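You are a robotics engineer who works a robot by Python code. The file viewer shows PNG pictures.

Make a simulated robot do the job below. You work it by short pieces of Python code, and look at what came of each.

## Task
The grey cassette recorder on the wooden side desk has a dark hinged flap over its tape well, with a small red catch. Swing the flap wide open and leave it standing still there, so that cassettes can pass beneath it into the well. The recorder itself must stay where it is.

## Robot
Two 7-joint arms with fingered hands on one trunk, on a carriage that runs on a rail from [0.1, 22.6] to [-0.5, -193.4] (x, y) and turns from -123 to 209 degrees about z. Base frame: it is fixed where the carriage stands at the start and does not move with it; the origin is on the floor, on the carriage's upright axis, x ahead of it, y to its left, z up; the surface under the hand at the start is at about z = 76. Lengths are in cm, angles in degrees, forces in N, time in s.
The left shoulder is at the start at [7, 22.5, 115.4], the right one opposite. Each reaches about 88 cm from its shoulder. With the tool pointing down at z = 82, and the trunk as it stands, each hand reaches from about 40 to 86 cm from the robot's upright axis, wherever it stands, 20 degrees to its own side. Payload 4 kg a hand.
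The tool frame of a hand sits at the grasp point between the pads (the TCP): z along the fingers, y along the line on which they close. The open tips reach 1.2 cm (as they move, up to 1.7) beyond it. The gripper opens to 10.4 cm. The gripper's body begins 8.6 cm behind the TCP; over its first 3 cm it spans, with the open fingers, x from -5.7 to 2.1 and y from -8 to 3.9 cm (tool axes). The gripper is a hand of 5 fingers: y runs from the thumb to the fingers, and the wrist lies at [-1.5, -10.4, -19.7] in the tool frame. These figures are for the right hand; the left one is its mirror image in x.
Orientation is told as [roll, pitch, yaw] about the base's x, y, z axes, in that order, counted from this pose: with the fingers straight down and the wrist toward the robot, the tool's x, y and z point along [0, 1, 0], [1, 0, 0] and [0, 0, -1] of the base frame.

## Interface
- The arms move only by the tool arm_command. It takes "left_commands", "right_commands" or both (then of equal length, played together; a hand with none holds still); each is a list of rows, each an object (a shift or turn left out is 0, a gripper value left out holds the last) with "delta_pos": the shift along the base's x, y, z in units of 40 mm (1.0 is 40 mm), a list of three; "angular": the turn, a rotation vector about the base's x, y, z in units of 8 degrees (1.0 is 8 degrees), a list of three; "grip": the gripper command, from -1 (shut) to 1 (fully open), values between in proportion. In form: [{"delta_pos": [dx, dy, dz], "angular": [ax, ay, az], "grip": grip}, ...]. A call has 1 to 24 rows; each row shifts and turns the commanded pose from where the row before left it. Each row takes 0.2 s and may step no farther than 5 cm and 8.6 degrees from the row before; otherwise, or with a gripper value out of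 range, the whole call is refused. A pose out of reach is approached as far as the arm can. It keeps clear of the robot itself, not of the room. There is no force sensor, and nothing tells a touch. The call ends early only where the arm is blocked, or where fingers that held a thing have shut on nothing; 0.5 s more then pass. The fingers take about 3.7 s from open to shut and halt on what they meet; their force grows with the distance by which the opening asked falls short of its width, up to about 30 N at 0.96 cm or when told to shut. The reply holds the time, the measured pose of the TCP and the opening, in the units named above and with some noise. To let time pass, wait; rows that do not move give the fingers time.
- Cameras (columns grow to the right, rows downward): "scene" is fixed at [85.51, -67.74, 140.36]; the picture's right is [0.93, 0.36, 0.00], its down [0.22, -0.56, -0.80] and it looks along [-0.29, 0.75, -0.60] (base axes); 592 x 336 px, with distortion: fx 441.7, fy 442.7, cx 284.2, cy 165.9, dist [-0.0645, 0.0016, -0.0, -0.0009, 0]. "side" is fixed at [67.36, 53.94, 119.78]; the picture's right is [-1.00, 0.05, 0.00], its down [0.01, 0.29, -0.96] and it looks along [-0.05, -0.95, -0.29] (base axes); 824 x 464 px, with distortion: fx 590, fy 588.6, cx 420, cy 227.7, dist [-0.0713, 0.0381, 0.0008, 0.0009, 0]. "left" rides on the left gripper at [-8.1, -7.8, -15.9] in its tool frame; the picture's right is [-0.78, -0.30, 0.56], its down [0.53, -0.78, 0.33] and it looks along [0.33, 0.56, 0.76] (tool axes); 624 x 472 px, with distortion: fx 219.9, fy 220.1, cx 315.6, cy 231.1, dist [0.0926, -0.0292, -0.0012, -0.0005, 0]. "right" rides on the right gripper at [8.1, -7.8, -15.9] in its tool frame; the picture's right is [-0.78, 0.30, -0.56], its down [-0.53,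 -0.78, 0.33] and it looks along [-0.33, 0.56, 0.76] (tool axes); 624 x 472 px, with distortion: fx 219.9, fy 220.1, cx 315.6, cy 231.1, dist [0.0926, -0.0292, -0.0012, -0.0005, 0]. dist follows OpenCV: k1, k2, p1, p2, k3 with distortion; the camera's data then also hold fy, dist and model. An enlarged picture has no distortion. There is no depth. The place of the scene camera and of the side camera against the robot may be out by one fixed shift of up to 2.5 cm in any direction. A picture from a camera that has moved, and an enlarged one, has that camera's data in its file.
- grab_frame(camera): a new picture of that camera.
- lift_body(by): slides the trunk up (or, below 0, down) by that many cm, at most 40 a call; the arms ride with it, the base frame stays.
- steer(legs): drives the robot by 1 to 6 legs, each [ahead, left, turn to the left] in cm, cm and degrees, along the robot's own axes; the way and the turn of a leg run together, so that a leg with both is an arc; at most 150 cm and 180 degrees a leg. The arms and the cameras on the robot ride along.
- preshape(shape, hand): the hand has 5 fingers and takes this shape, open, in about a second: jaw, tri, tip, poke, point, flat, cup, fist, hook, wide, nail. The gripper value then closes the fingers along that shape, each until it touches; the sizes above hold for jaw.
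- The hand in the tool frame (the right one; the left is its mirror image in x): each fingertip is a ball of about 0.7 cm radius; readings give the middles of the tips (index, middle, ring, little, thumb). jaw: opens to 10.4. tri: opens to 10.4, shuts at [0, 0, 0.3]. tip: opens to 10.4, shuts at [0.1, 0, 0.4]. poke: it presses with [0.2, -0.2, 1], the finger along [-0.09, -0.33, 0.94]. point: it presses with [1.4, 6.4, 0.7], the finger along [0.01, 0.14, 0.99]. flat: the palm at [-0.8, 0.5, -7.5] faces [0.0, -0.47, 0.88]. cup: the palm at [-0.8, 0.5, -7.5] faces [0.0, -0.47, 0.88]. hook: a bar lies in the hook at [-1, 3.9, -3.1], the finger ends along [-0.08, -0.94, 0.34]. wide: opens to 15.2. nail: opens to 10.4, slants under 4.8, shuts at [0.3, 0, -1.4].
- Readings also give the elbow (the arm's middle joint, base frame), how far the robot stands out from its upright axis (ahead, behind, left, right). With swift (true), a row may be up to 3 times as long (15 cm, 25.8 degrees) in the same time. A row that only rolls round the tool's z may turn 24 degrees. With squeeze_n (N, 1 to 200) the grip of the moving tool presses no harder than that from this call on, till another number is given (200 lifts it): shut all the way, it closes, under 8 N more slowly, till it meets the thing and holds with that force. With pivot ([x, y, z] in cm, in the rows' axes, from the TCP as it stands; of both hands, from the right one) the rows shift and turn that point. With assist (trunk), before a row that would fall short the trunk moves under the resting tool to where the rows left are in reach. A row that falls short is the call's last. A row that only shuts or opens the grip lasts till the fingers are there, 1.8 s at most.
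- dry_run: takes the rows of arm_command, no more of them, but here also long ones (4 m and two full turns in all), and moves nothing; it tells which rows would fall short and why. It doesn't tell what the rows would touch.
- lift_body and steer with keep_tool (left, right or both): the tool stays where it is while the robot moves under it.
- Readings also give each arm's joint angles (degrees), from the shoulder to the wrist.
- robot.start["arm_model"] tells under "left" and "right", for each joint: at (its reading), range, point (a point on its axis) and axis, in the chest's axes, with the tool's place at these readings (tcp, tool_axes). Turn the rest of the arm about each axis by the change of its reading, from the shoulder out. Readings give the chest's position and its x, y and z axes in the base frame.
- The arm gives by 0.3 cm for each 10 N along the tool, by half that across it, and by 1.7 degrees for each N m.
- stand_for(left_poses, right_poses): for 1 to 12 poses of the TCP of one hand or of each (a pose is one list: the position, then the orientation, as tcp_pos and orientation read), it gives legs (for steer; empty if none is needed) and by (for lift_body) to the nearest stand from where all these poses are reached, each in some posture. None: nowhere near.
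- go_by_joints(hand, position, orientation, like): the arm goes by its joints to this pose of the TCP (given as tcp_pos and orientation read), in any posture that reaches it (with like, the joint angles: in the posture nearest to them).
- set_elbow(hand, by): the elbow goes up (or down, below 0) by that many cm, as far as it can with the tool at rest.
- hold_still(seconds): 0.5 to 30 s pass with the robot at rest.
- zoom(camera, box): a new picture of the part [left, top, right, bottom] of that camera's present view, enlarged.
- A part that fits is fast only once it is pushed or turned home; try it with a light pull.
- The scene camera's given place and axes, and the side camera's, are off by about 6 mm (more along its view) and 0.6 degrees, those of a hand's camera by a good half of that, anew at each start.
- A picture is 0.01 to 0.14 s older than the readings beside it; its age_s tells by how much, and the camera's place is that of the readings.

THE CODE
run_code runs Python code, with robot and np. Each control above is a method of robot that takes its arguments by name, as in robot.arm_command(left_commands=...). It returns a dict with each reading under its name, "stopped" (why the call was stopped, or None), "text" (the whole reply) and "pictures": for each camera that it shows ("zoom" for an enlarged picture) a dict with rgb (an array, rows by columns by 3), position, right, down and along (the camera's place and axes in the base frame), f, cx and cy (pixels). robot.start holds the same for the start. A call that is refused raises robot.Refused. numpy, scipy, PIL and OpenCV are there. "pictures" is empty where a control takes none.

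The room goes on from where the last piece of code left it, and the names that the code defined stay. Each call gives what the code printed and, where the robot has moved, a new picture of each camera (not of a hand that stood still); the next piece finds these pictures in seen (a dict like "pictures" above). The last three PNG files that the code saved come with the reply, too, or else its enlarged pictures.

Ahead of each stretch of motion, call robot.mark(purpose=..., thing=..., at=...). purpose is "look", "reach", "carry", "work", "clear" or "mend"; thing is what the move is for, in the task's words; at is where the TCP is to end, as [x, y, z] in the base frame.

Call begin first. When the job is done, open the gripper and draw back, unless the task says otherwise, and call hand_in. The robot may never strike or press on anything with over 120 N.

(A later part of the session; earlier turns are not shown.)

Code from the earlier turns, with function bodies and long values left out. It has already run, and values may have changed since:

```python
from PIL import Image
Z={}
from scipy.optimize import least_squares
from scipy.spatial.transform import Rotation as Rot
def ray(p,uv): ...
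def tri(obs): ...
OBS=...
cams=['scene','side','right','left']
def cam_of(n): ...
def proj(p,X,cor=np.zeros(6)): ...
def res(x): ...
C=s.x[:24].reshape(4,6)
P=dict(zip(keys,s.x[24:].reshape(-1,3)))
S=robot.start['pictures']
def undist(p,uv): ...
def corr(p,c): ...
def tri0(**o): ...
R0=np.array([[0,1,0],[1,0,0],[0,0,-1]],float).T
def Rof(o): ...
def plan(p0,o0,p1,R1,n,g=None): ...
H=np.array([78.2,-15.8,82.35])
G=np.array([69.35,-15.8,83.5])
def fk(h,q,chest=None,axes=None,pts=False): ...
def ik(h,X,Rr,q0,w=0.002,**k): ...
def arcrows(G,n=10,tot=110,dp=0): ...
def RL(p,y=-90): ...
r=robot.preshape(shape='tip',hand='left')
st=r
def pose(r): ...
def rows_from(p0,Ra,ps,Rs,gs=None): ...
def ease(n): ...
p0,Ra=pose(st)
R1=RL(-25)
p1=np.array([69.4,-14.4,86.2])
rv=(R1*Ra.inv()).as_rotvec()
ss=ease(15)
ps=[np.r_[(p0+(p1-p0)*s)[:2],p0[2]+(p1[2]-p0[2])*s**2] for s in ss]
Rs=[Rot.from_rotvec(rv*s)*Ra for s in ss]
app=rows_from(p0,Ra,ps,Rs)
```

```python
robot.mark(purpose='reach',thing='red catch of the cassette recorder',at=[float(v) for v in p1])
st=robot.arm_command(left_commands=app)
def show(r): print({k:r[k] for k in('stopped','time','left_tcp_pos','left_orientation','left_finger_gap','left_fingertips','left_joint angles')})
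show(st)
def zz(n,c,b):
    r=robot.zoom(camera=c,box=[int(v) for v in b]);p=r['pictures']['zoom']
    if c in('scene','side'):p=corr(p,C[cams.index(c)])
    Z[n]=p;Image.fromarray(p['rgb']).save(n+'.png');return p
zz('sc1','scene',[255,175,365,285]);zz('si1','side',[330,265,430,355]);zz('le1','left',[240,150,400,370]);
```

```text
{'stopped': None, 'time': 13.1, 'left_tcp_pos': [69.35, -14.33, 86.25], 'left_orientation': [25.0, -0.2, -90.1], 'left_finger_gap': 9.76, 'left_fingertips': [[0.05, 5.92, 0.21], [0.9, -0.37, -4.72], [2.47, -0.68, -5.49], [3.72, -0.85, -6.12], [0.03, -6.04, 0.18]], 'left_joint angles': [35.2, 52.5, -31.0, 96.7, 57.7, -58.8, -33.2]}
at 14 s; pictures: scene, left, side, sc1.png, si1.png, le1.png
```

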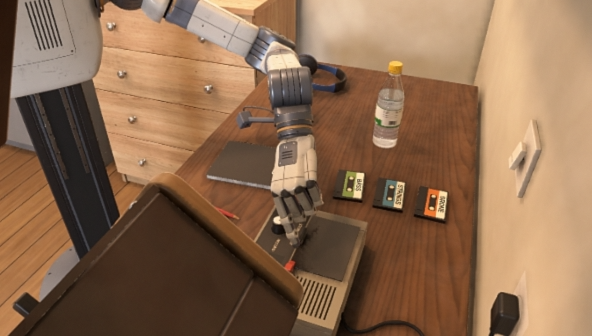

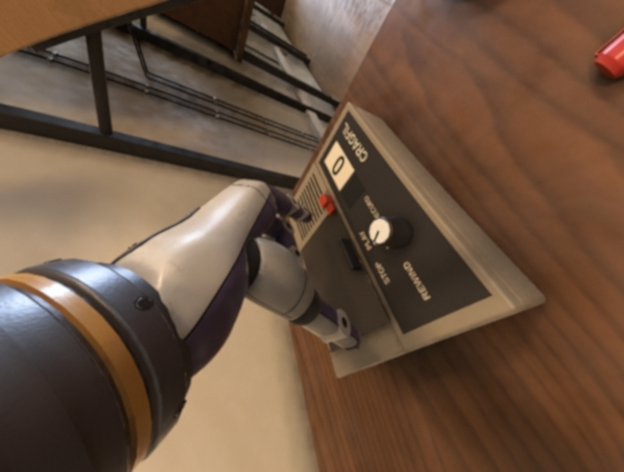

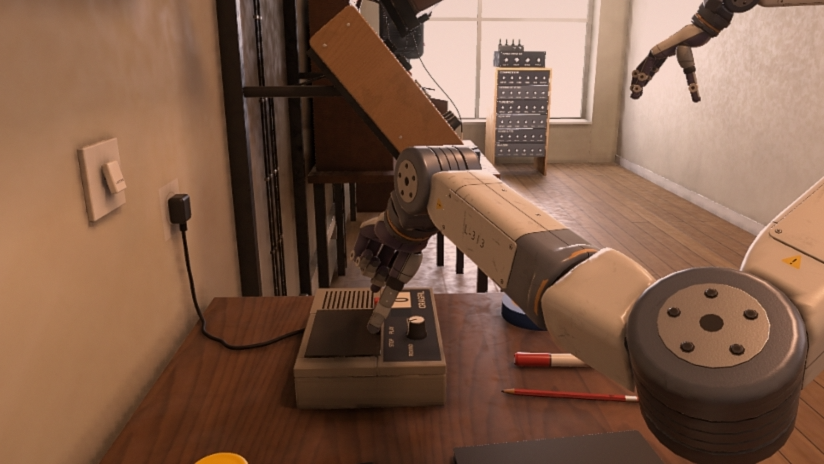

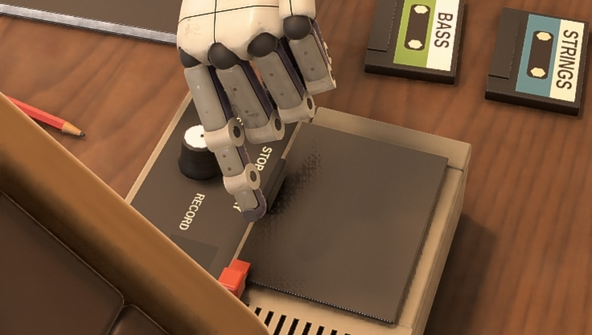

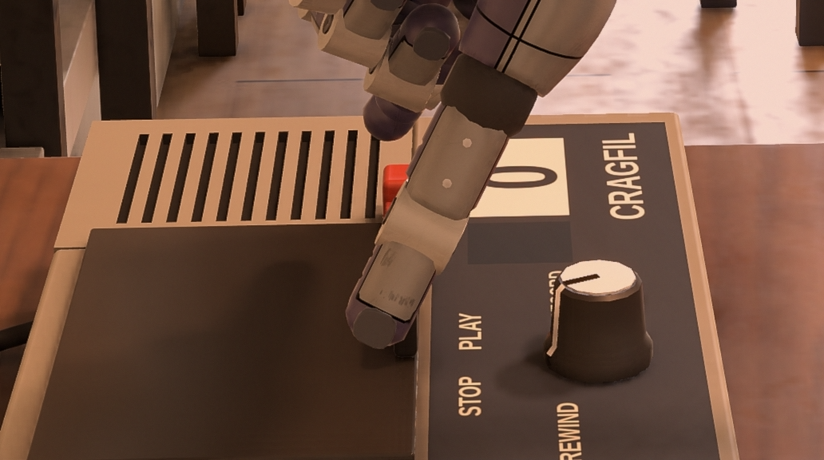

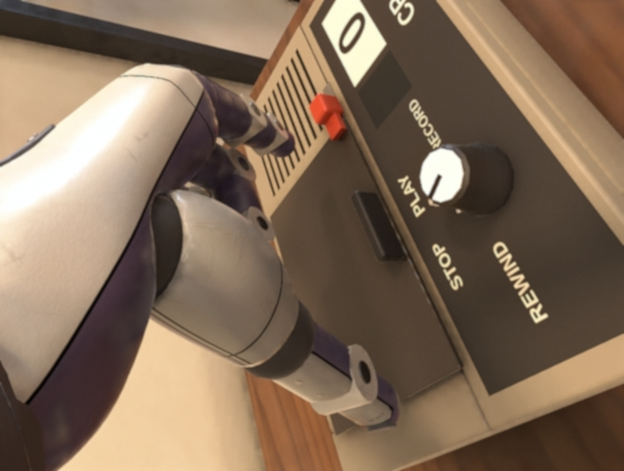

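```python
def tips(r):
    p,Rr=pose(r);return np.array([p+Rr.as_matrix()@R0@np.array(t) for t in r['left_fingertips']])
T=tips(st);print(T[[0,4]].round(2))
zz('sc2','scene',[275,222,325,278]);zz('si2','side',[345,268,415,340]);zz('le2','left',[285,180,375,275]);
for n in('sc2','si2','le2'):
    print(n,'index',proj(Z[n],T[0]).round(0),'thumb',proj(Z[n],T[4]).round(0),'px/cm',Z[n]['f']/((T[0]-Z[n]['position'])@Z[n]['along']),{k:proj(Z[n],P[k]).round(0) for k in('catchtop','tongueF','tongueN','ribL','ribR','darkFL','darkNL')})
```

```text
[[ 69.47 -20.25  86.1 ]
 [ 69.46  -8.29  86.08]]
sc2 index [265. 123.] thumb [ 395. -144.] px/cm 36.64354566697091 {'catchtop': array([228., 266.]), 'tongueF': array([267., 238.]), 'tongueN': array([235., 229.]), 'ribL': array([329.,  32.]), 'ribR': array([293., 108.]), 'darkFL': array([206., 207.]), 'darkNL': array([113., 180.])}
si2 index [400. 151.] thumb [388. 411.] px/cm 46.685020618380854 {'catchtop': array([402., 200.]), 'tongueF': array([379., 258.]), 'tongueN': array([422., 256.]), 'ribL': array([403., 371.]), 'ribR': array([406., 300.]), 'darkFL': array([482., 311.]), 'darkNL': array([613., 309.])}
le2 index [176. 211.] thumb [392. 837.] px/cm 48.801519712103556 {'catchtop': array([234., 125.]), 'tongueF': array([267., 198.]), 'tongueN': array([287., 169.]), 'ribL': array([366., 467.]), 'ribR': array([309., 323.]), 'darkFL': array([364., 173.]), 'darkNL': array([442.,  78.])}
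at 17 s; pictures: sc2.png, si2.png, le2.png
```

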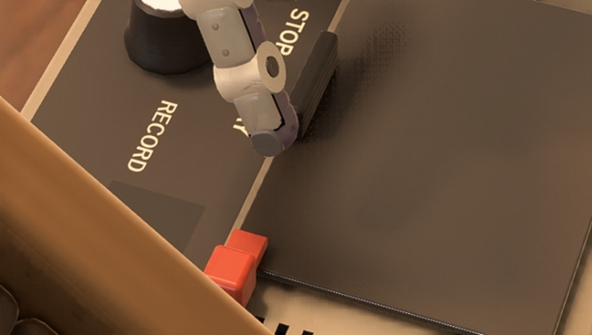

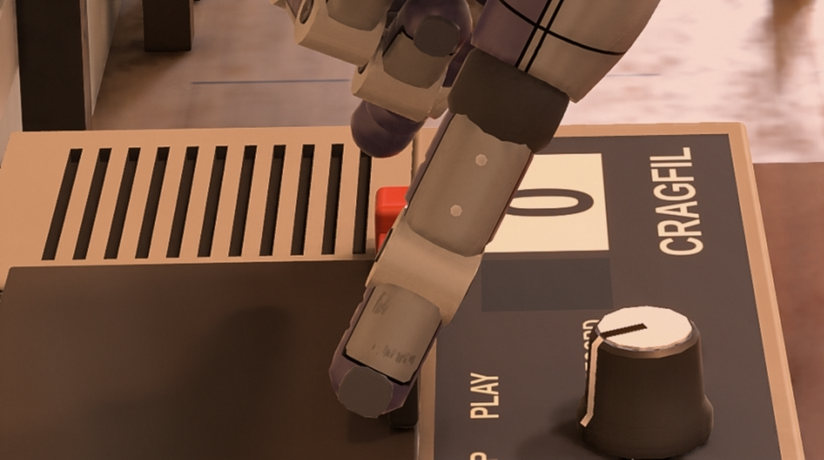

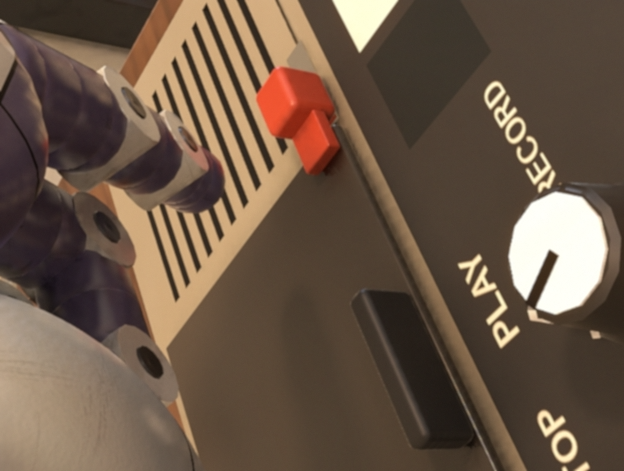

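```python
add=dict(catchtop=dict(le2=(280,99)),tongueF=dict(le2=(308,175)),tongueN=dict(le2=(329,146)),darkFL=dict(le2=(412,147)),darkNL=dict(le2=(490,48)),
 ribL=dict(le2=(421,441)),ribR=dict(le2=(359,297)),knobtop=dict(le2=(558,252)),flapNL=dict(le1=(460,369)),panFL=dict(le1=(489,395)),dispFL=dict(le2=(362,53)),trackN=dict(le2=(302,42)),flapNR=dict(le2=(335,125)))
for k,v in add.items(): OBS[k].update(v)
OBS.pop('slot1',None)
OBS['index']=dict(sc2=(274,129),si2=(381,127),le2=(192,180))
OBS['thumb']=dict(si2=(370,375),le1=(374,403))
keys=list(OBS)
cm={'sc':0,'si':1,'ri':2}
def ci(n): return 3 if n.startswith('left') else 4 if n.startswith('le') else cm[n[:2]]
ZZ={}
for k in keys:
    for n in OBS[k]:
        p=dict(Z[n])
        if ci(n)<2:
            for a in('position','right','down','along'):p[a]=S[cams[ci(n)]][a]
        ZZ[n]=p
def res(x):
    Cc=x[:30].reshape(5,6);Pp=dict(zip(keys,x[30:].reshape(-1,3)));r=[]
    for i in range(5):
        r+=list(Cc[i]/([1.5]*3+[.5]*3 if i<2 else [.3]*3+[.35]*3))
    for k in keys:
        for n,uv in OBS[k].items():
            r+=list((proj(ZZ[n],Pp[k],Cc[ci(n)])-uv)/(2.0*(2 if k.startswith(('body','thumb')) else 1)))
    r+=list((Pp['index']-T[0])/.05)+list((Pp['thumb']-T[4])/.1)
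    return np.array(r)
x0=np.r_[C.ravel(),np.zeros(6),np.concatenate([P.get(k,T[0]) for k in keys])]
s=least_squares(res,x0,loss='soft_l1')
C5=s.x[:30].reshape(5,6);P=dict(zip(keys,s.x[30:].reshape(-1,3)));C=C5[:4]
print(C5.round(2),np.sqrt(np.mean(s.fun**2)))
for k in keys: print(k,P[k].round(2),{n:(proj(ZZ[n],P[k],C5[ci(n)])-uv).round(0).tolist() for n,uv in OBS[k].items()} if k in('index','thumb','ribL','ribR','catchtop') else '')
def onplane(p,uv,ax,val):
    o,d=ray(p,uv);return o+d*(val-o[ax])/d[ax]
L3=corr(ZZ['left3'],C5[3]);xN=P['tongueN'][0]-.03
for uv in[(358,232),(335,308),(444,243),(475,160),(340,272),(234,354),(240,334)]: print(uv,onplane(L3,uv,0,xN).round(2))
L2=corr(ZZ['le2'],C5[4])
for uv in[(364,290),(412,293),(474,440),(428,447)]: print(uv,onplane(L2,uv,0,P['flapNL'][0]-.03).round(2))
```

```text
[[-0.07  0.3  -1.87  0.04  0.23 -0.51]
 [-0.31  0.61 -2.18  0.03  0.08  0.04]
 [-0.2   0.15 -0.21  0.12  0.2   0.07]
 [-0.53  0.52  0.01  0.11  0.12  0.15]
 [ 0.39  0.48  0.28 -0.01 -0.12  0.14]] 0.5468288784519165
flapFL [77.83 -8.98 82.1 ] 
flapFR [ 77.78 -21.85  82.18] 
flapNL [68.77 -8.85 82.13] 
flapNR [ 68.74 -21.88  82.13] 
bodyFL [78.76 -6.76 81.75] 
bodyNL [60.89 -6.73 81.7 ] 
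bodyNR [ 60.88 -30.35  81.75] 
bodyFR [ 78.83 -30.53  81.77] 
dispFL [ 67.39 -22.99  81.81] 
dispFR [ 67.39 -28.5   81.83] 
dispNR [ 64.49 -28.81  81.7 ] 
dispNL [ 64.51 -23.05  81.8 ] 
panFL [68.33 -7.71 81.87] 
panNL [61.42 -7.69 81.84] 
panFR [ 68.34 -29.59  81.8 ] 
darkFL [ 67.37 -19.94  81.83] 
darkNL [ 64.52 -19.93  81.85] 
trackN [ 68.85 -25.02  81.77] 
knobtop [ 64.07 -14.2   84.17] 
catchtop [ 69.15 -22.87  83.2 ] {'right2': [2.0, -4.0], 'left3': [1.0, 2.0], 'side2': [1.0, 0.0], 'scene2': [-1.0, 1.0], 'le2': [-4.0, 2.0]}
tongueF [ 69.64 -21.08  82.64] 
tongueN [ 68.7  -21.11  82.65] 
ribL [ 68.95 -13.72  83.54] {'right2': [0.0, 0.0], 'left2': [0.0, 0.0], 'side2': [0.0, 1.0], 'scene2': [0.0, -1.0], 'le2': [-1.0, -0.0]}
ribR [ 68.94 -16.99  83.53] {'right2': [-0.0, 0.0], 'left2': [-1.0, -0.0], 'side2': [1.0, 1.0], 'scene2': [-1.0, 1.0], 'le2': [-1.0, 0.0]}
index [ 69.49 -20.25  86.09] {'sc2': [-0.0, -0.0], 'si2': [0.0, -0.0], 'le2': [0.0, -0.0]}
thumb [69.43 -8.4  86.11] {'si2': [-1.0, 1.0], 'le1': [2.0, 3.0]}
(358, 232) [ 68.67 -22.25  83.23]
(335, 308) [ 68.67 -22.3   81.99]
(444, 243) [ 68.67 -23.53  81.89]
(475, 160) [ 68.67 -23.52  83.14]
(340, 272) [ 68.67 -22.19  82.67]
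(234, 354) [ 68.67 -21.07  82.39]
(240, 334) [ 68.67 -21.07  82.72]
(364, 290) [ 68.74 -17.03  83.5 ]
(412, 293) [ 68.74 -17.05  82.21]
(474, 440) [ 68.74 -13.6   82.4 ]
(428, 447) [ 68.74 -13.47  83.63]
at 17 s; pictures: none, as the robot has not moved
```

```python
cmdp=p1.copy();cmdR=R1
def go(ps,Rs=None,gs=None,**k):
    global cmdp,cmdR,st
    ps=[np.array(p,float) for p in ps];Rs=Rs or [cmdR]*len(ps)
    st=robot.arm_command(left_commands=rows_from(cmdp,cmdR,ps,Rs,gs),**k);cmdp=ps[-1];cmdR=Rs[-1];show(st);print('tips',tips(st)[[0,4]].round(2).tolist())
def line(a,b,n): return [np.array(a)+(np.array(b)-a)*s for s in ease(n)]
cmdp=np.array(st['left_tcp_pos'])
tg=cmdp+(np.array([69.16,-20.9,83.55])-T[0])
robot.mark(purpose='reach',thing='red catch of the cassette recorder',at=[float(v) for v in tg])
go(line(cmdp,tg,5))
zz('sc3','scene',[275,222,325,278]);zz('si3','side',[345,280,415,360]);zz('le3','left',[270,180,345,255]);
```

```text
{'stopped': None, 'time': 18.3, 'left_tcp_pos': [69.11, -15.06, 83.69], 'left_orientation': [25.0, -0.2, -90.0], 'left_finger_gap': 9.76, 'left_fingertips': [[0.05, 5.92, 0.21], [0.9, -0.37, -4.72], [2.47, -0.68, -5.49], [3.72, -0.85, -6.12], [0.03, -6.04, 0.18]], 'left_joint angles': [33.5, 50.8, -32.1, 95.2, 55.4, -56.1, -33.1]}
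tips [[69.24, -20.98, 83.54], [69.21, -9.02, 83.52]]
at 19 s; pictures: scene, left, side, sc3.png, si3.png, le3.png
```

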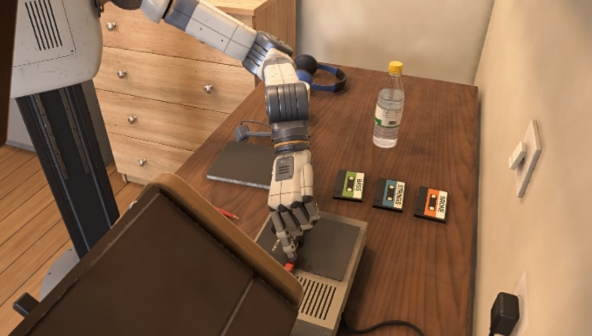

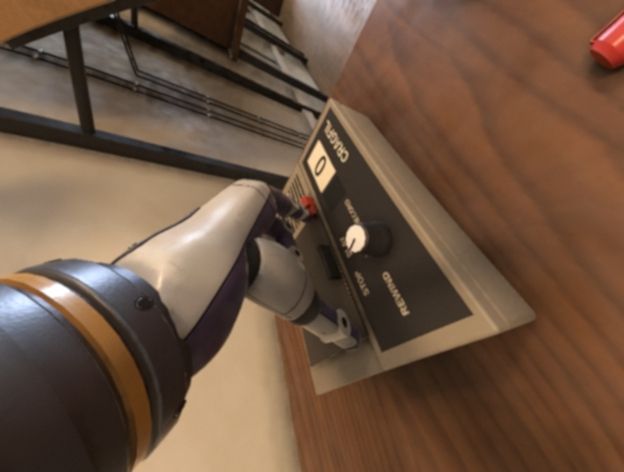

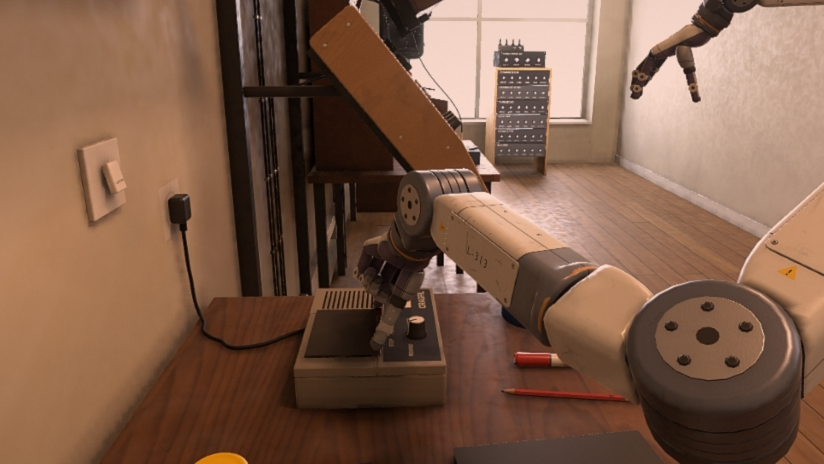

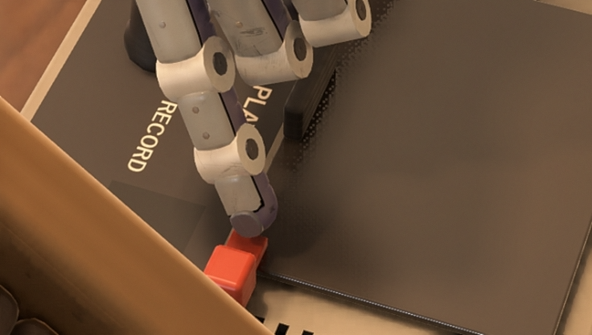

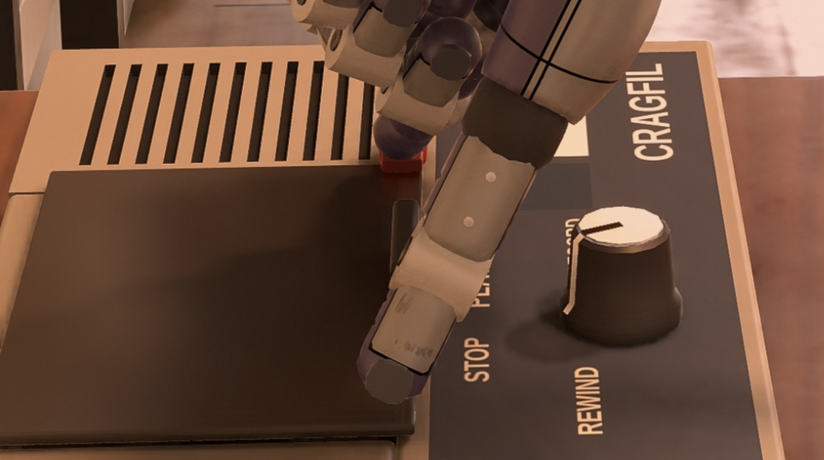

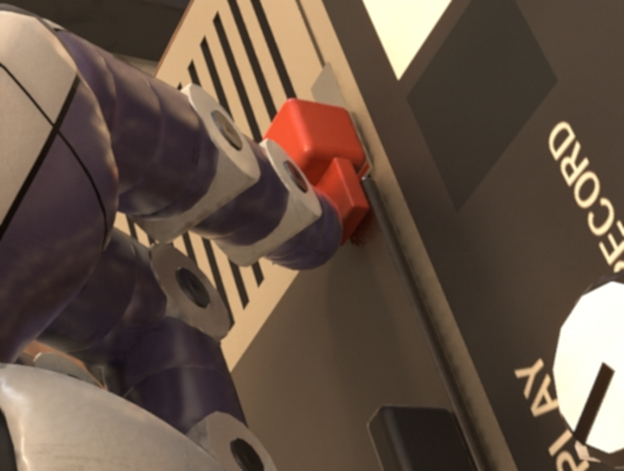

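```python
tg=cmdp+[-.06,-1.75,-.1]
robot.mark(purpose='work',thing='red catch of the cassette recorder',at=[float(v) for v in tg])
a=cmdp+[-.06,-.35,-.1]
go([a]+[a+(tg-a)*i/6 for i in range(1,7)])
zz('sc3','scene',[275,228,325,284]);zz('si3','side',[345,280,415,360]);zz('le3','left',[270,180,345,255]);
```

```text
{'stopped': None, 'time': 21.5, 'left_tcp_pos': [69.01, -16.88, 83.53], 'left_orientation': [25.0, -0.3, -90.0], 'left_finger_gap': 9.62, 'left_fingertips': [[-0.17, 5.69, 0.22], [0.9, -0.37, -4.72], [2.47, -0.68, -5.49], [3.72, -0.85, -6.12], [0.03, -6.04, 0.18]], 'left_joint angles': [35.4, 48.1, -33.2, 93.7, 53.5, -57.0, -32.4]}
tips [[68.95, -22.57, 83.29], [69.11, -10.84, 83.35]]
at 22 s; pictures: scene, left, side, sc3.png, si3.png, le3.png
```

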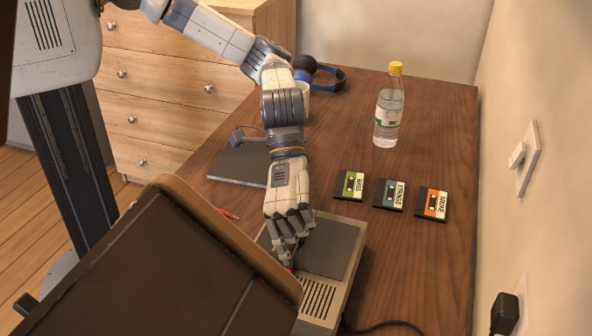

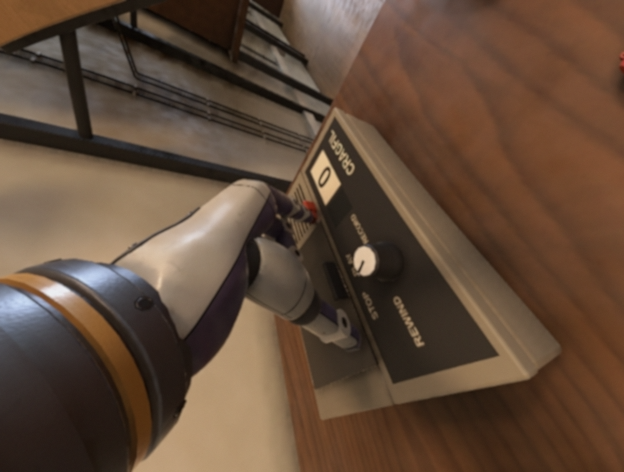

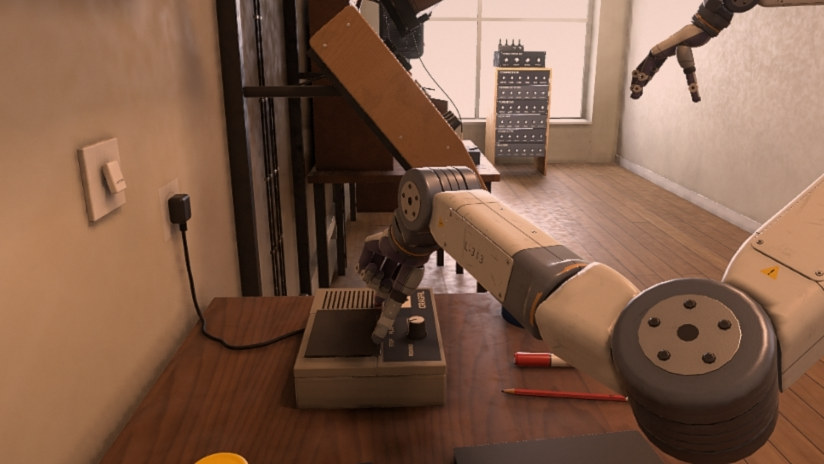

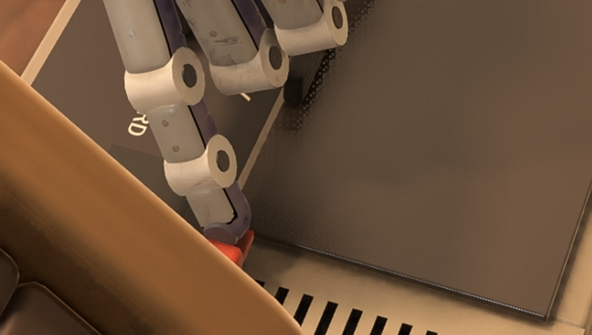

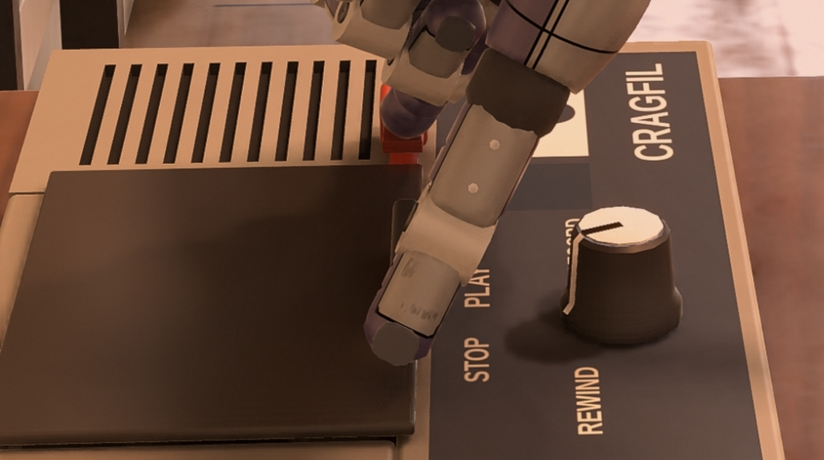

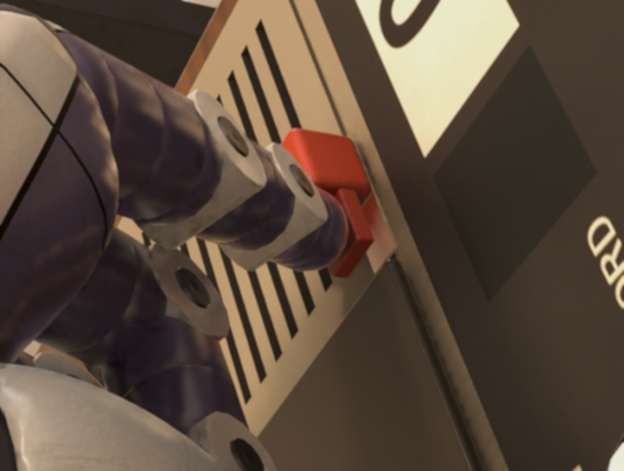

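```python
L=corr(Z['le3'],C5[4])
for k in('darkFL','darkNL','dispFL','flapNR'):print(k,proj(L,P[k]).round(0))
for uv in[(362,243),(373,238),(333,275)]:print(onplane(L,uv,0,68.67).round(2),onplane(L,uv,2,82.66).round(2))
print(onplane(L,(388,258),2,82.13).round(2))
zz('si4','side',[365,290,395,315]);zz('le4','left',[298,198,333,233]);
for y in(-21.08,-21.87,-22.1,-22.3): print(y,proj(Z['si4'],[69.16,y,82.68]).round(0),proj(Z['si4'],[69.16,y,82.37]).round(0))
```

```text
darkFL [491. 311.]
darkNL [599. 182.]
dispFL [427. 167.]
flapNR [392. 270.]
[ 68.67 -22.35  82.59] [ 68.59 -22.27  82.66]
[ 68.67 -22.5   82.32] [ 68.3  -22.12  82.66]
[ 68.67 -21.56  83.4 ] [ 69.55 -22.39  82.66]
[ 68.71 -22.12  82.13]
-21.08 [384. 313.] [384. 343.]
-21.87 [385. 277.] [386. 307.]
-22.1 [386. 267.] [386. 297.]
-22.3 [386. 258.] [387. 288.]
at 22 s; pictures: si4.png, le4.png
```

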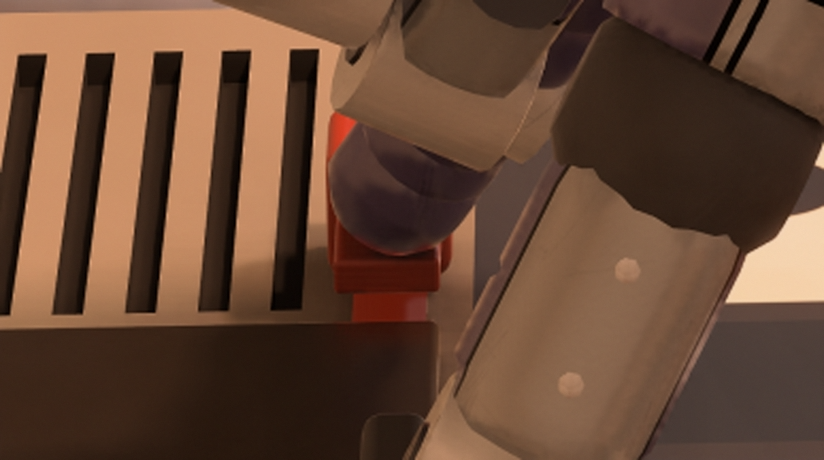

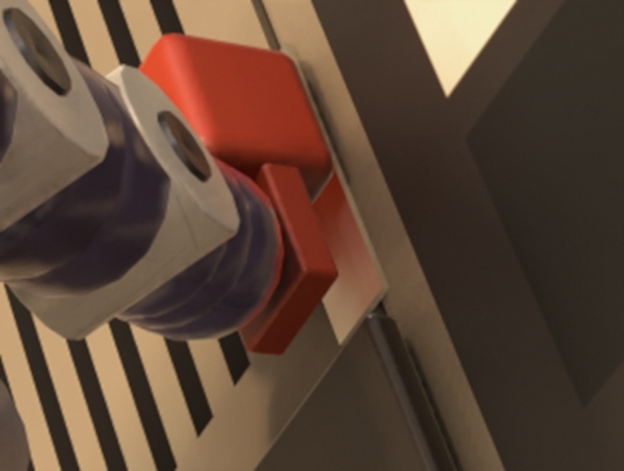

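```python
tg=np.array([68.65,-15.33,83.9])
robot.mark(purpose='reach',thing='rib of the dark flap',at=[float(v) for v in tg])
ps=line(cmdp,tg,8);ps=[np.r_[p[:2],cmdp[2]+(tg[2]-cmdp[2])*min(1,(i+1)/3)] for i,p in enumerate(ps)]
go(ps,gs=np.linspace(1,0.05,8))
zz('sc3','scene',[275,218,335,278]);zz('si3','side',[345,280,415,360]);zz('le3','left',[275,185,385,325]);
```

```text
{'stopped': None, 'time': 23.9, 'left_tcp_pos': [68.58, -15.32, 83.86], 'left_orientation': [25.0, -0.3, -90.0], 'left_finger_gap': 4.35, 'left_fingertips': [[-0.01, 2.47, 0.42], [0.9, -0.44, -4.91], [2.51, -0.72, -5.67], [3.73, -0.83, -6.31], [-0.18, -2.83, 0.27]], 'left_joint angles': [33.6, 50.5, -32.2, 96.0, 54.6, -56.7, -32.0]}
tips [[68.75, -17.79, 83.49], [68.53, -12.49, 83.52]]
at 24 s; pictures: scene, left, side, sc3.png, si3.png, le3.png
```

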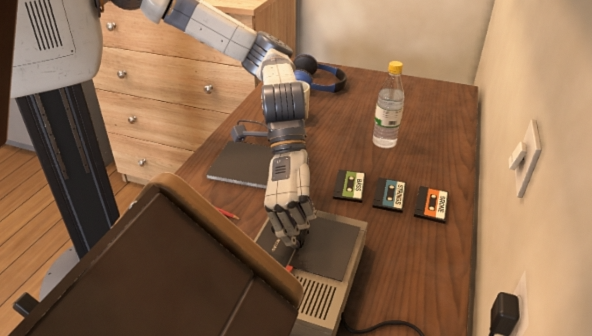

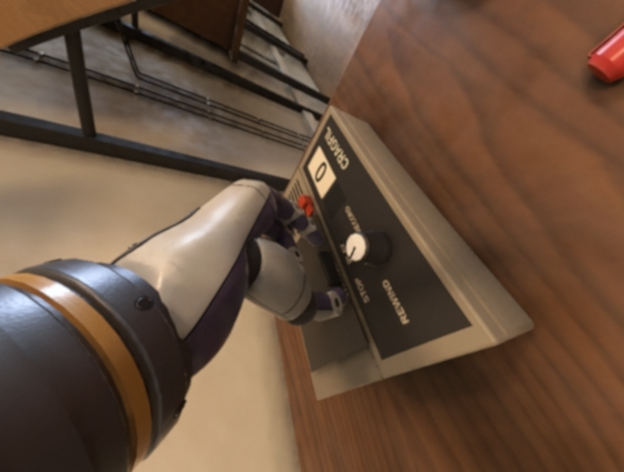

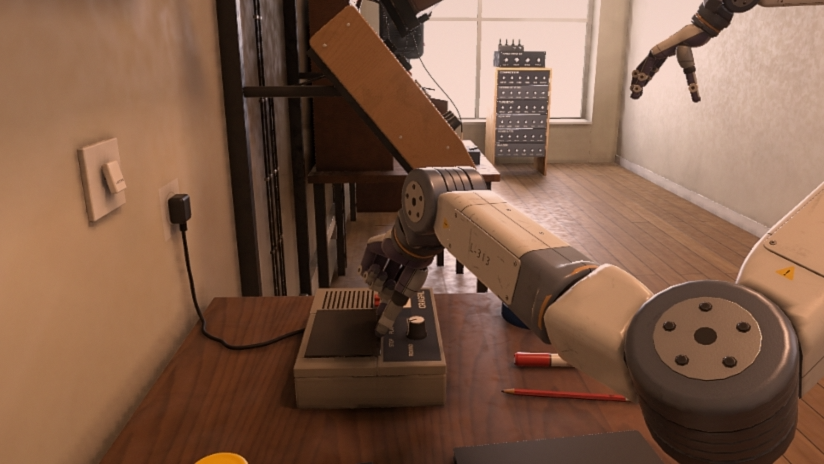

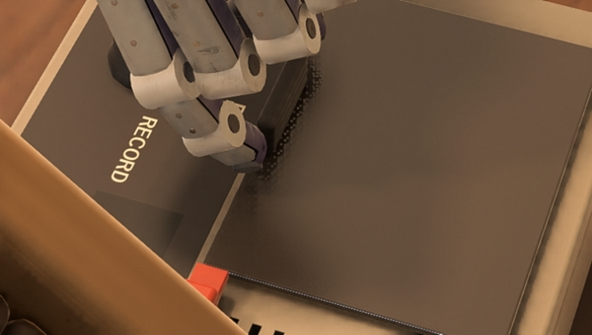

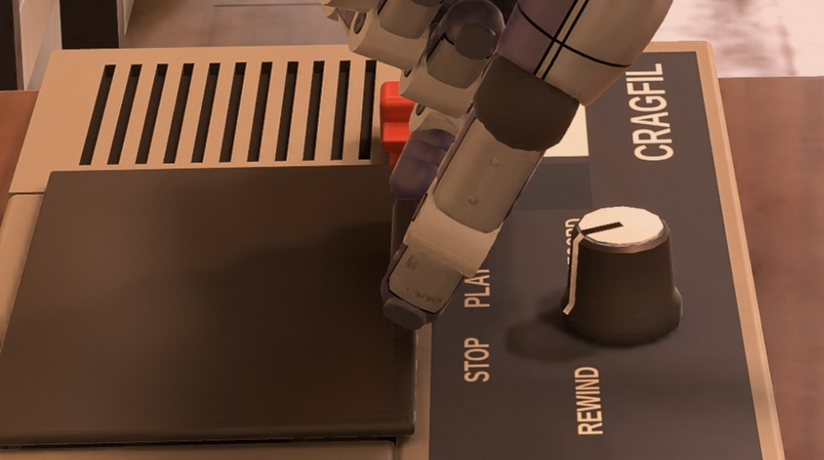

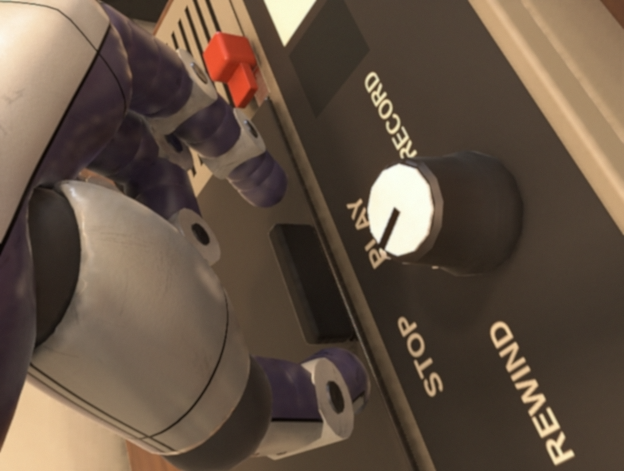

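```python
from PIL import ImageDraw
def overlay(n,pts,c=None,rad=None):
    p=Z[n] if c is None else corr(Z[n],c)
    im=Image.fromarray(p['rgb']);d=ImageDraw.Draw(im)
    for i,X in enumerate(pts):
        u,v=proj(p,X);d.ellipse([u-2,v-2,u+2,v+2],fill=(0,255,0))
        if rad and i<len(rad):
            rr=rad[i]*p['f']/((X-p['position'])@p['along']);d.ellipse([u-rr,v-rr,u+rr,v+rr],outline=(0,255,255))
    im.save(n+'.png')
r=robot.grab_frame(camera='left');print(r['text'])
T=tips(r) if 'left_fingertips' in r else tips(st);print(T[[0,4]].round(2))
zz('sc4','scene',[280,226,320,272]);zz('si4','side',[360,292,410,340]);zz('le4','left',[295,220,365,320]);
pts=[T[0],T[4],P['ribL'],P['ribR'],P['knobtop']]
overlay('sc4',pts,rad=[.62,.72]);overlay('si4',pts,rad=[.62,.72]);overlay('le4',pts,C5[4],rad=[.62,.72])
```

```text
taken
[[ 68.75 -17.79  83.49]
 [ 68.53 -12.49  83.52]]
at 24 s; pictures: sc4.png, si4.png, le4.png
```

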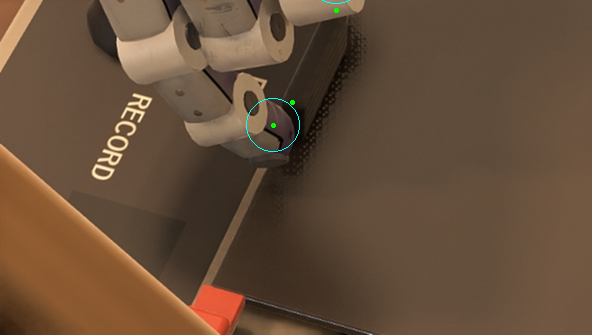

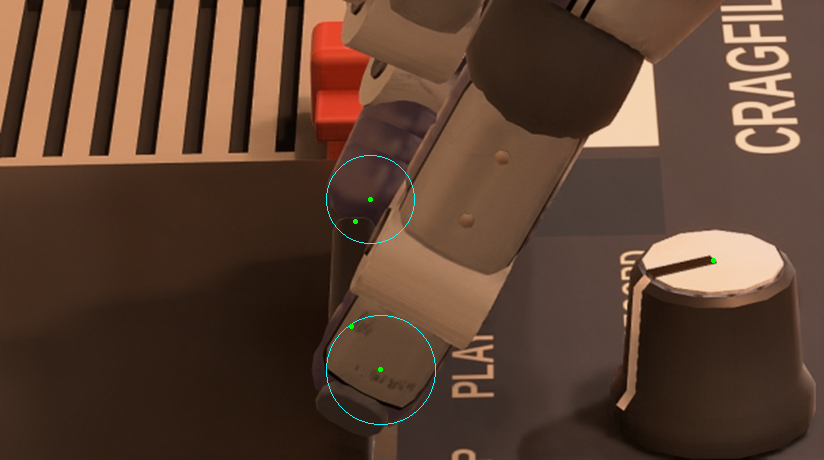

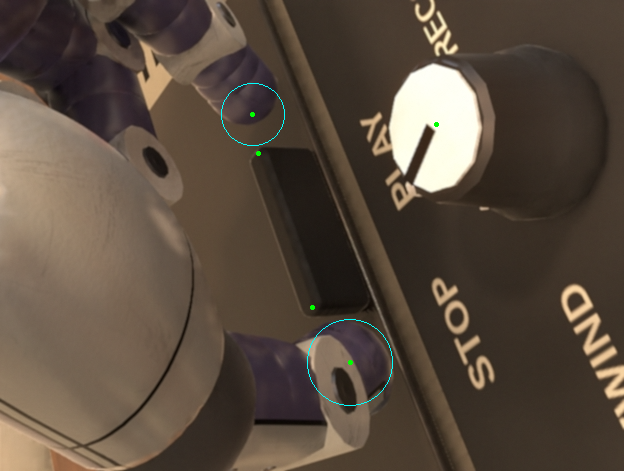

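```python
Z['le4c']=corr(Z['le4'],C5[4])
print(tri(dict(sc4=(268,135),si4=(368,190),le4c=(247,93))),tri(dict(si4=(366,370),le4c=(353,359))))
tg=cmdp+[.23,0,-.42]
robot.mark(purpose='reach',thing='rib of the dark flap',at=[float(v) for v in tg])
go([(cmdp+tg)/2,tg,tg],gs=[.05,.05,-1],squeeze_n=5)
T=tips(st)
zz('sc4','scene',[280,226,320,272]);zz('si4','side',[360,292,410,340]);zz('le4','left',[295,220,365,320]);
pts=[T[0],T[4],P['ribL'],P['ribR'],P['knobtop']]
overlay('sc4',pts,rad=[.62,.72]);overlay('si4',pts,rad=[.62,.72]);overlay('le4',pts,C5[4],rad=[.62,.72])
```

```text
(array([ 68.7447235 , -18.20948183,  83.48640911]), [0.06, 0.07, 0.09]) (array([ 68.6962338 , -12.6215624 ,  83.38456949]), [0.07, 0.07])
{'stopped': None, 'time': 26.1, 'left_tcp_pos': [69.0, -15.35, 83.59], 'left_orientation': [25.0, -0.3, -90.0], 'left_finger_gap': 2.9, 'left_fingertips': [[-0.03, 2.14, 0.38], [0.92, -0.31, -5.19], [2.47, -0.69, -6.22], [3.59, -0.82, -6.61], [0.01, -2.36, 0.3]], 'left_joint angles': [33.5, 50.3, -32.3, 95.2, 54.8, -56.1, -32.8]}
tips [[69.13, -17.49, 83.24], [69.14, -12.99, 83.31]]
at 26 s; pictures: scene, left, side, sc4.png, si4.png, le4.png
```

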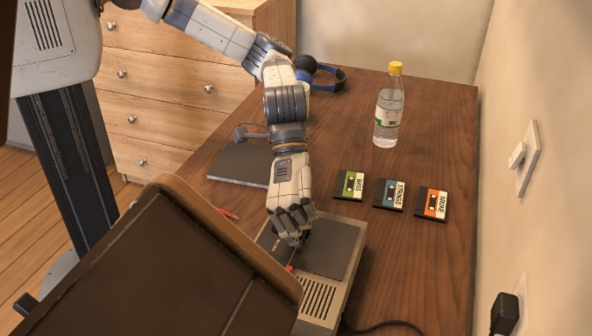

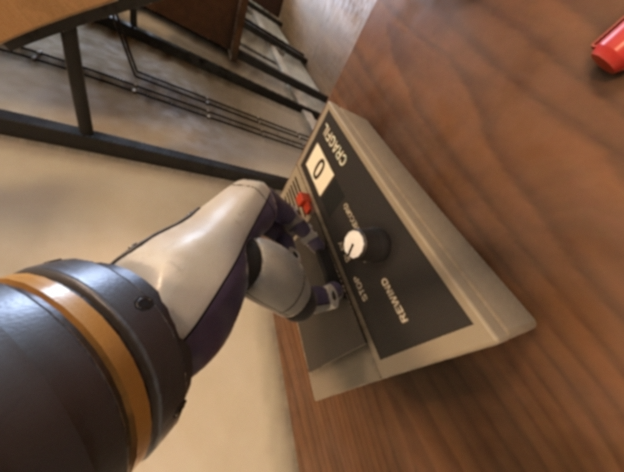

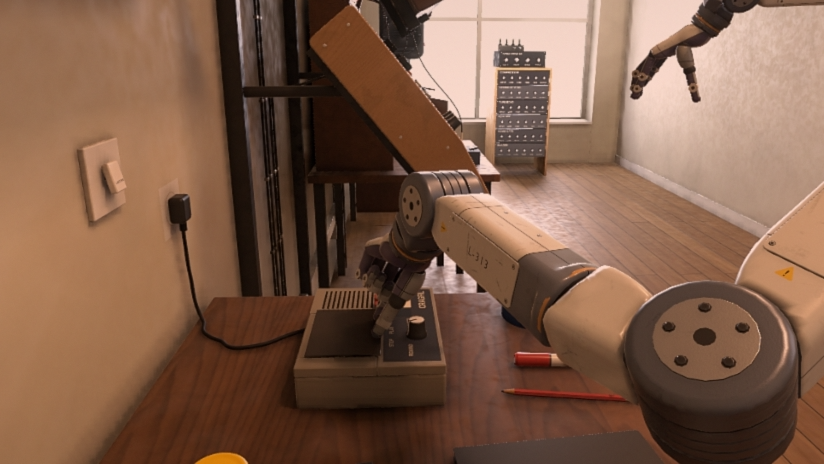

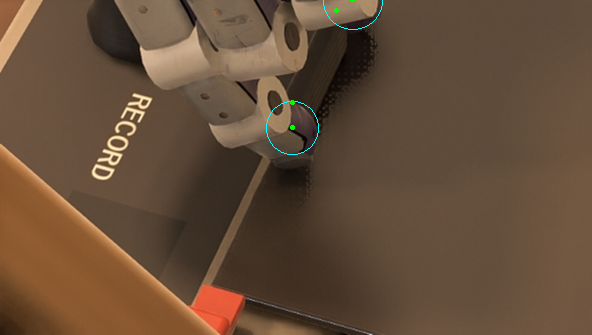

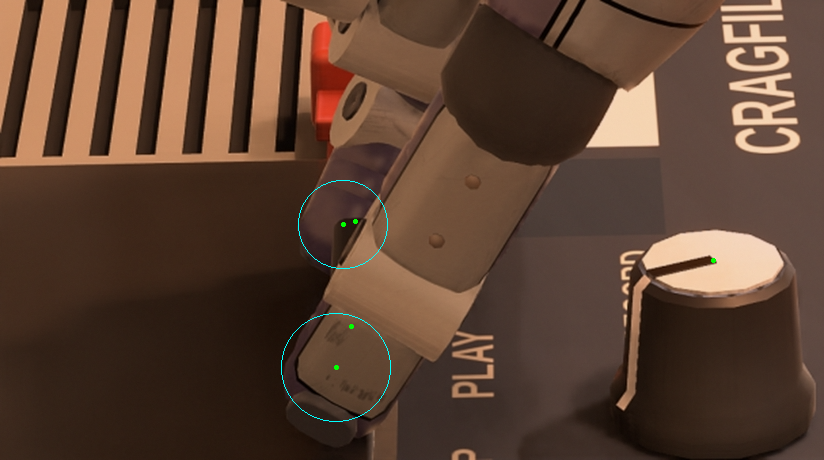

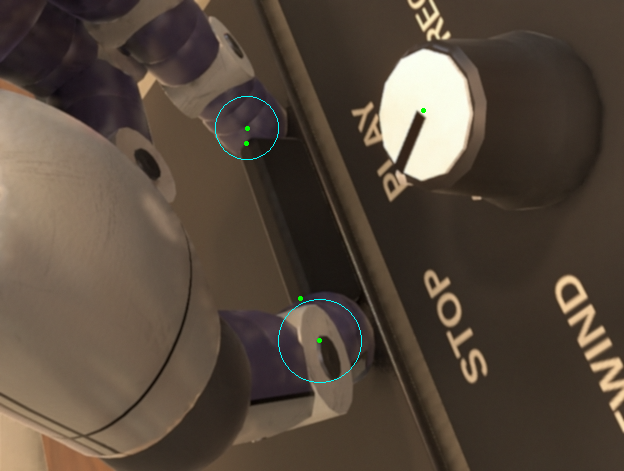

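```python
H=np.array([77.8,-15.35,82.0]);off=np.array([0,0,.35])
G0=cmdp+cmdR.as_matrix()@R0@off;print(G0)
def arc(ths,H=H):
    ps=[];Rs=[]
    for th in ths:
        Rr=RL(-25+th*.19);g=H+Rot.from_euler('y',th,degrees=True).apply(G0-H)
        ps.append(g-Rr.as_matrix()@R0@off);Rs.append(Rr)
    return ps,Rs
robot.mark(purpose='work',thing='dark hinged flap',at=[float(v) for v in arc([100])[0][0]])
go(*arc([1.5,4,8,12,17,22,27,32,36.5,40]))
def flap_pts(th,H=H): return [H+Rot.from_euler('y',th,degrees=True).apply(P[k]-H) for k in('flapNL','flapNR','flapFL','flapFR','ribL','ribR')]
def look(th):
    T=tips(st)
    zz('sc5','scene',[275,180,375,295]);zz('si5','side',[275,245,415,375]);zz('le5','left',[280,190,420,380]);
    pts=[T[0],T[4]]+flap_pts(th)+[P['knobtop'],P['bodyFL'],P['panFL']]
    overlay('sc5',pts,rad=[.62,.72]);overlay('si5',pts,rad=[.62,.72]);overlay('le5',pts,None,rad=[.62,.72])
look(40)
```

```text
[ 69.02791639 -15.33        83.16279227]
{'stopped': None, 'time': 28.4, 'left_tcp_pos': [71.79, -15.4, 89.02], 'left_orientation': [17.7, 0.1, -90.1], 'left_finger_gap': 2.82, 'left_fingertips': [[-0.01, 2.16, 0.38], [0.88, -0.31, -5.25], [2.5, -0.61, -6.11], [3.6, -0.75, -6.66], [0.05, -2.45, 0.3]], 'left_joint angles': [44.3, 48.7, -31.1, 86.1, 66.2, -66.9, -38.5]}
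tips [[71.89, -17.56, 88.65], [71.93, -12.95, 88.75]]
at 28 s; pictures: scene, left, side, sc5.png, si5.png, le5.png
```

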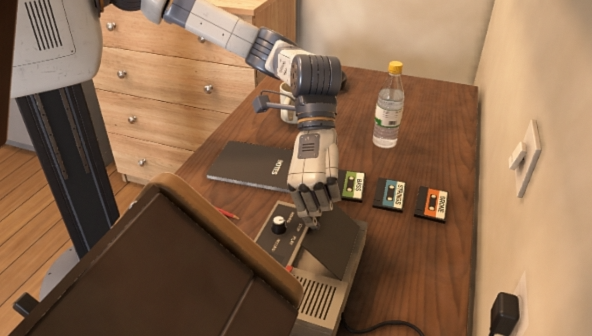

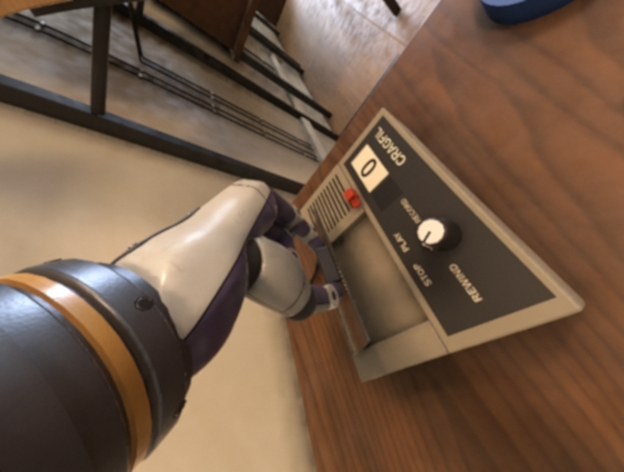

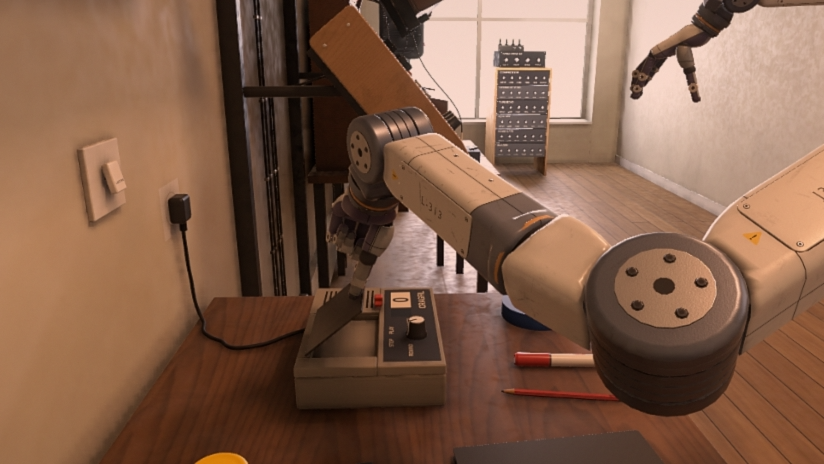

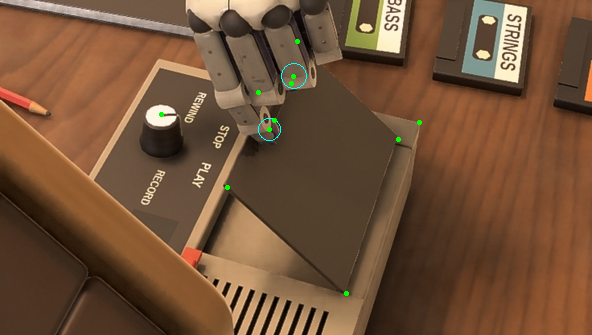

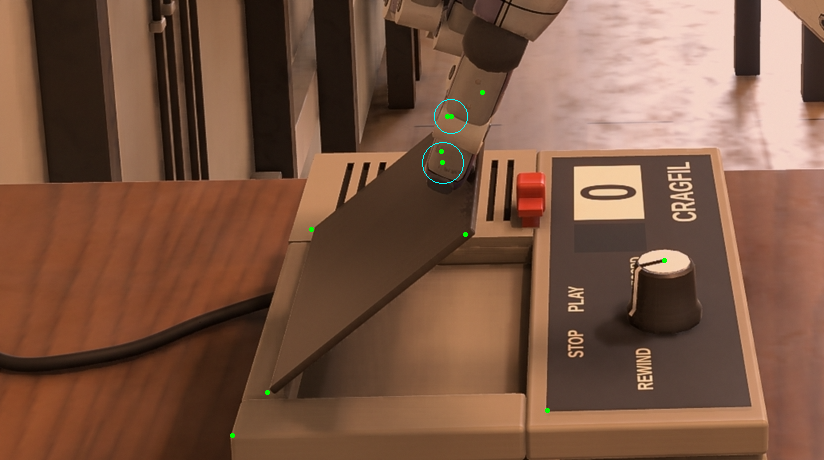

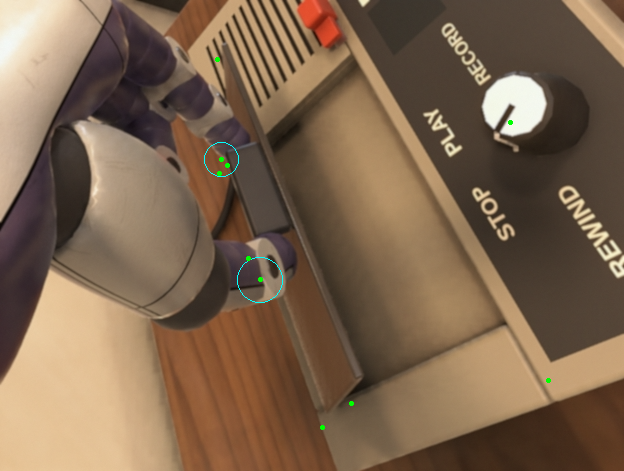

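```python
go(*arc([43,47.5,53,58.5,64,69,73,77,80]))
look(80)
```

```text
{'stopped': None, 'time': 30.7, 'left_tcp_pos': [77.4, -15.26, 91.12], 'left_orientation': [9.7, 0.2, -90.2], 'left_finger_gap': 2.95, 'left_fingertips': [[-0.01, 2.16, 0.38], [0.84, -0.32, -5.34], [2.5, -0.61, -6.11], [3.72, -0.65, -6.69], [0.04, -2.46, 0.27]], 'left_joint angles': [57.7, 42.0, -31.5, 62.1, 72.8, -75.3, -51.0]}
tips [[77.45, -17.42, 90.74], [77.49, -12.8, 90.87]]
at 31 s; pictures: scene, left, side, sc5.png, si5.png, le5.png
```

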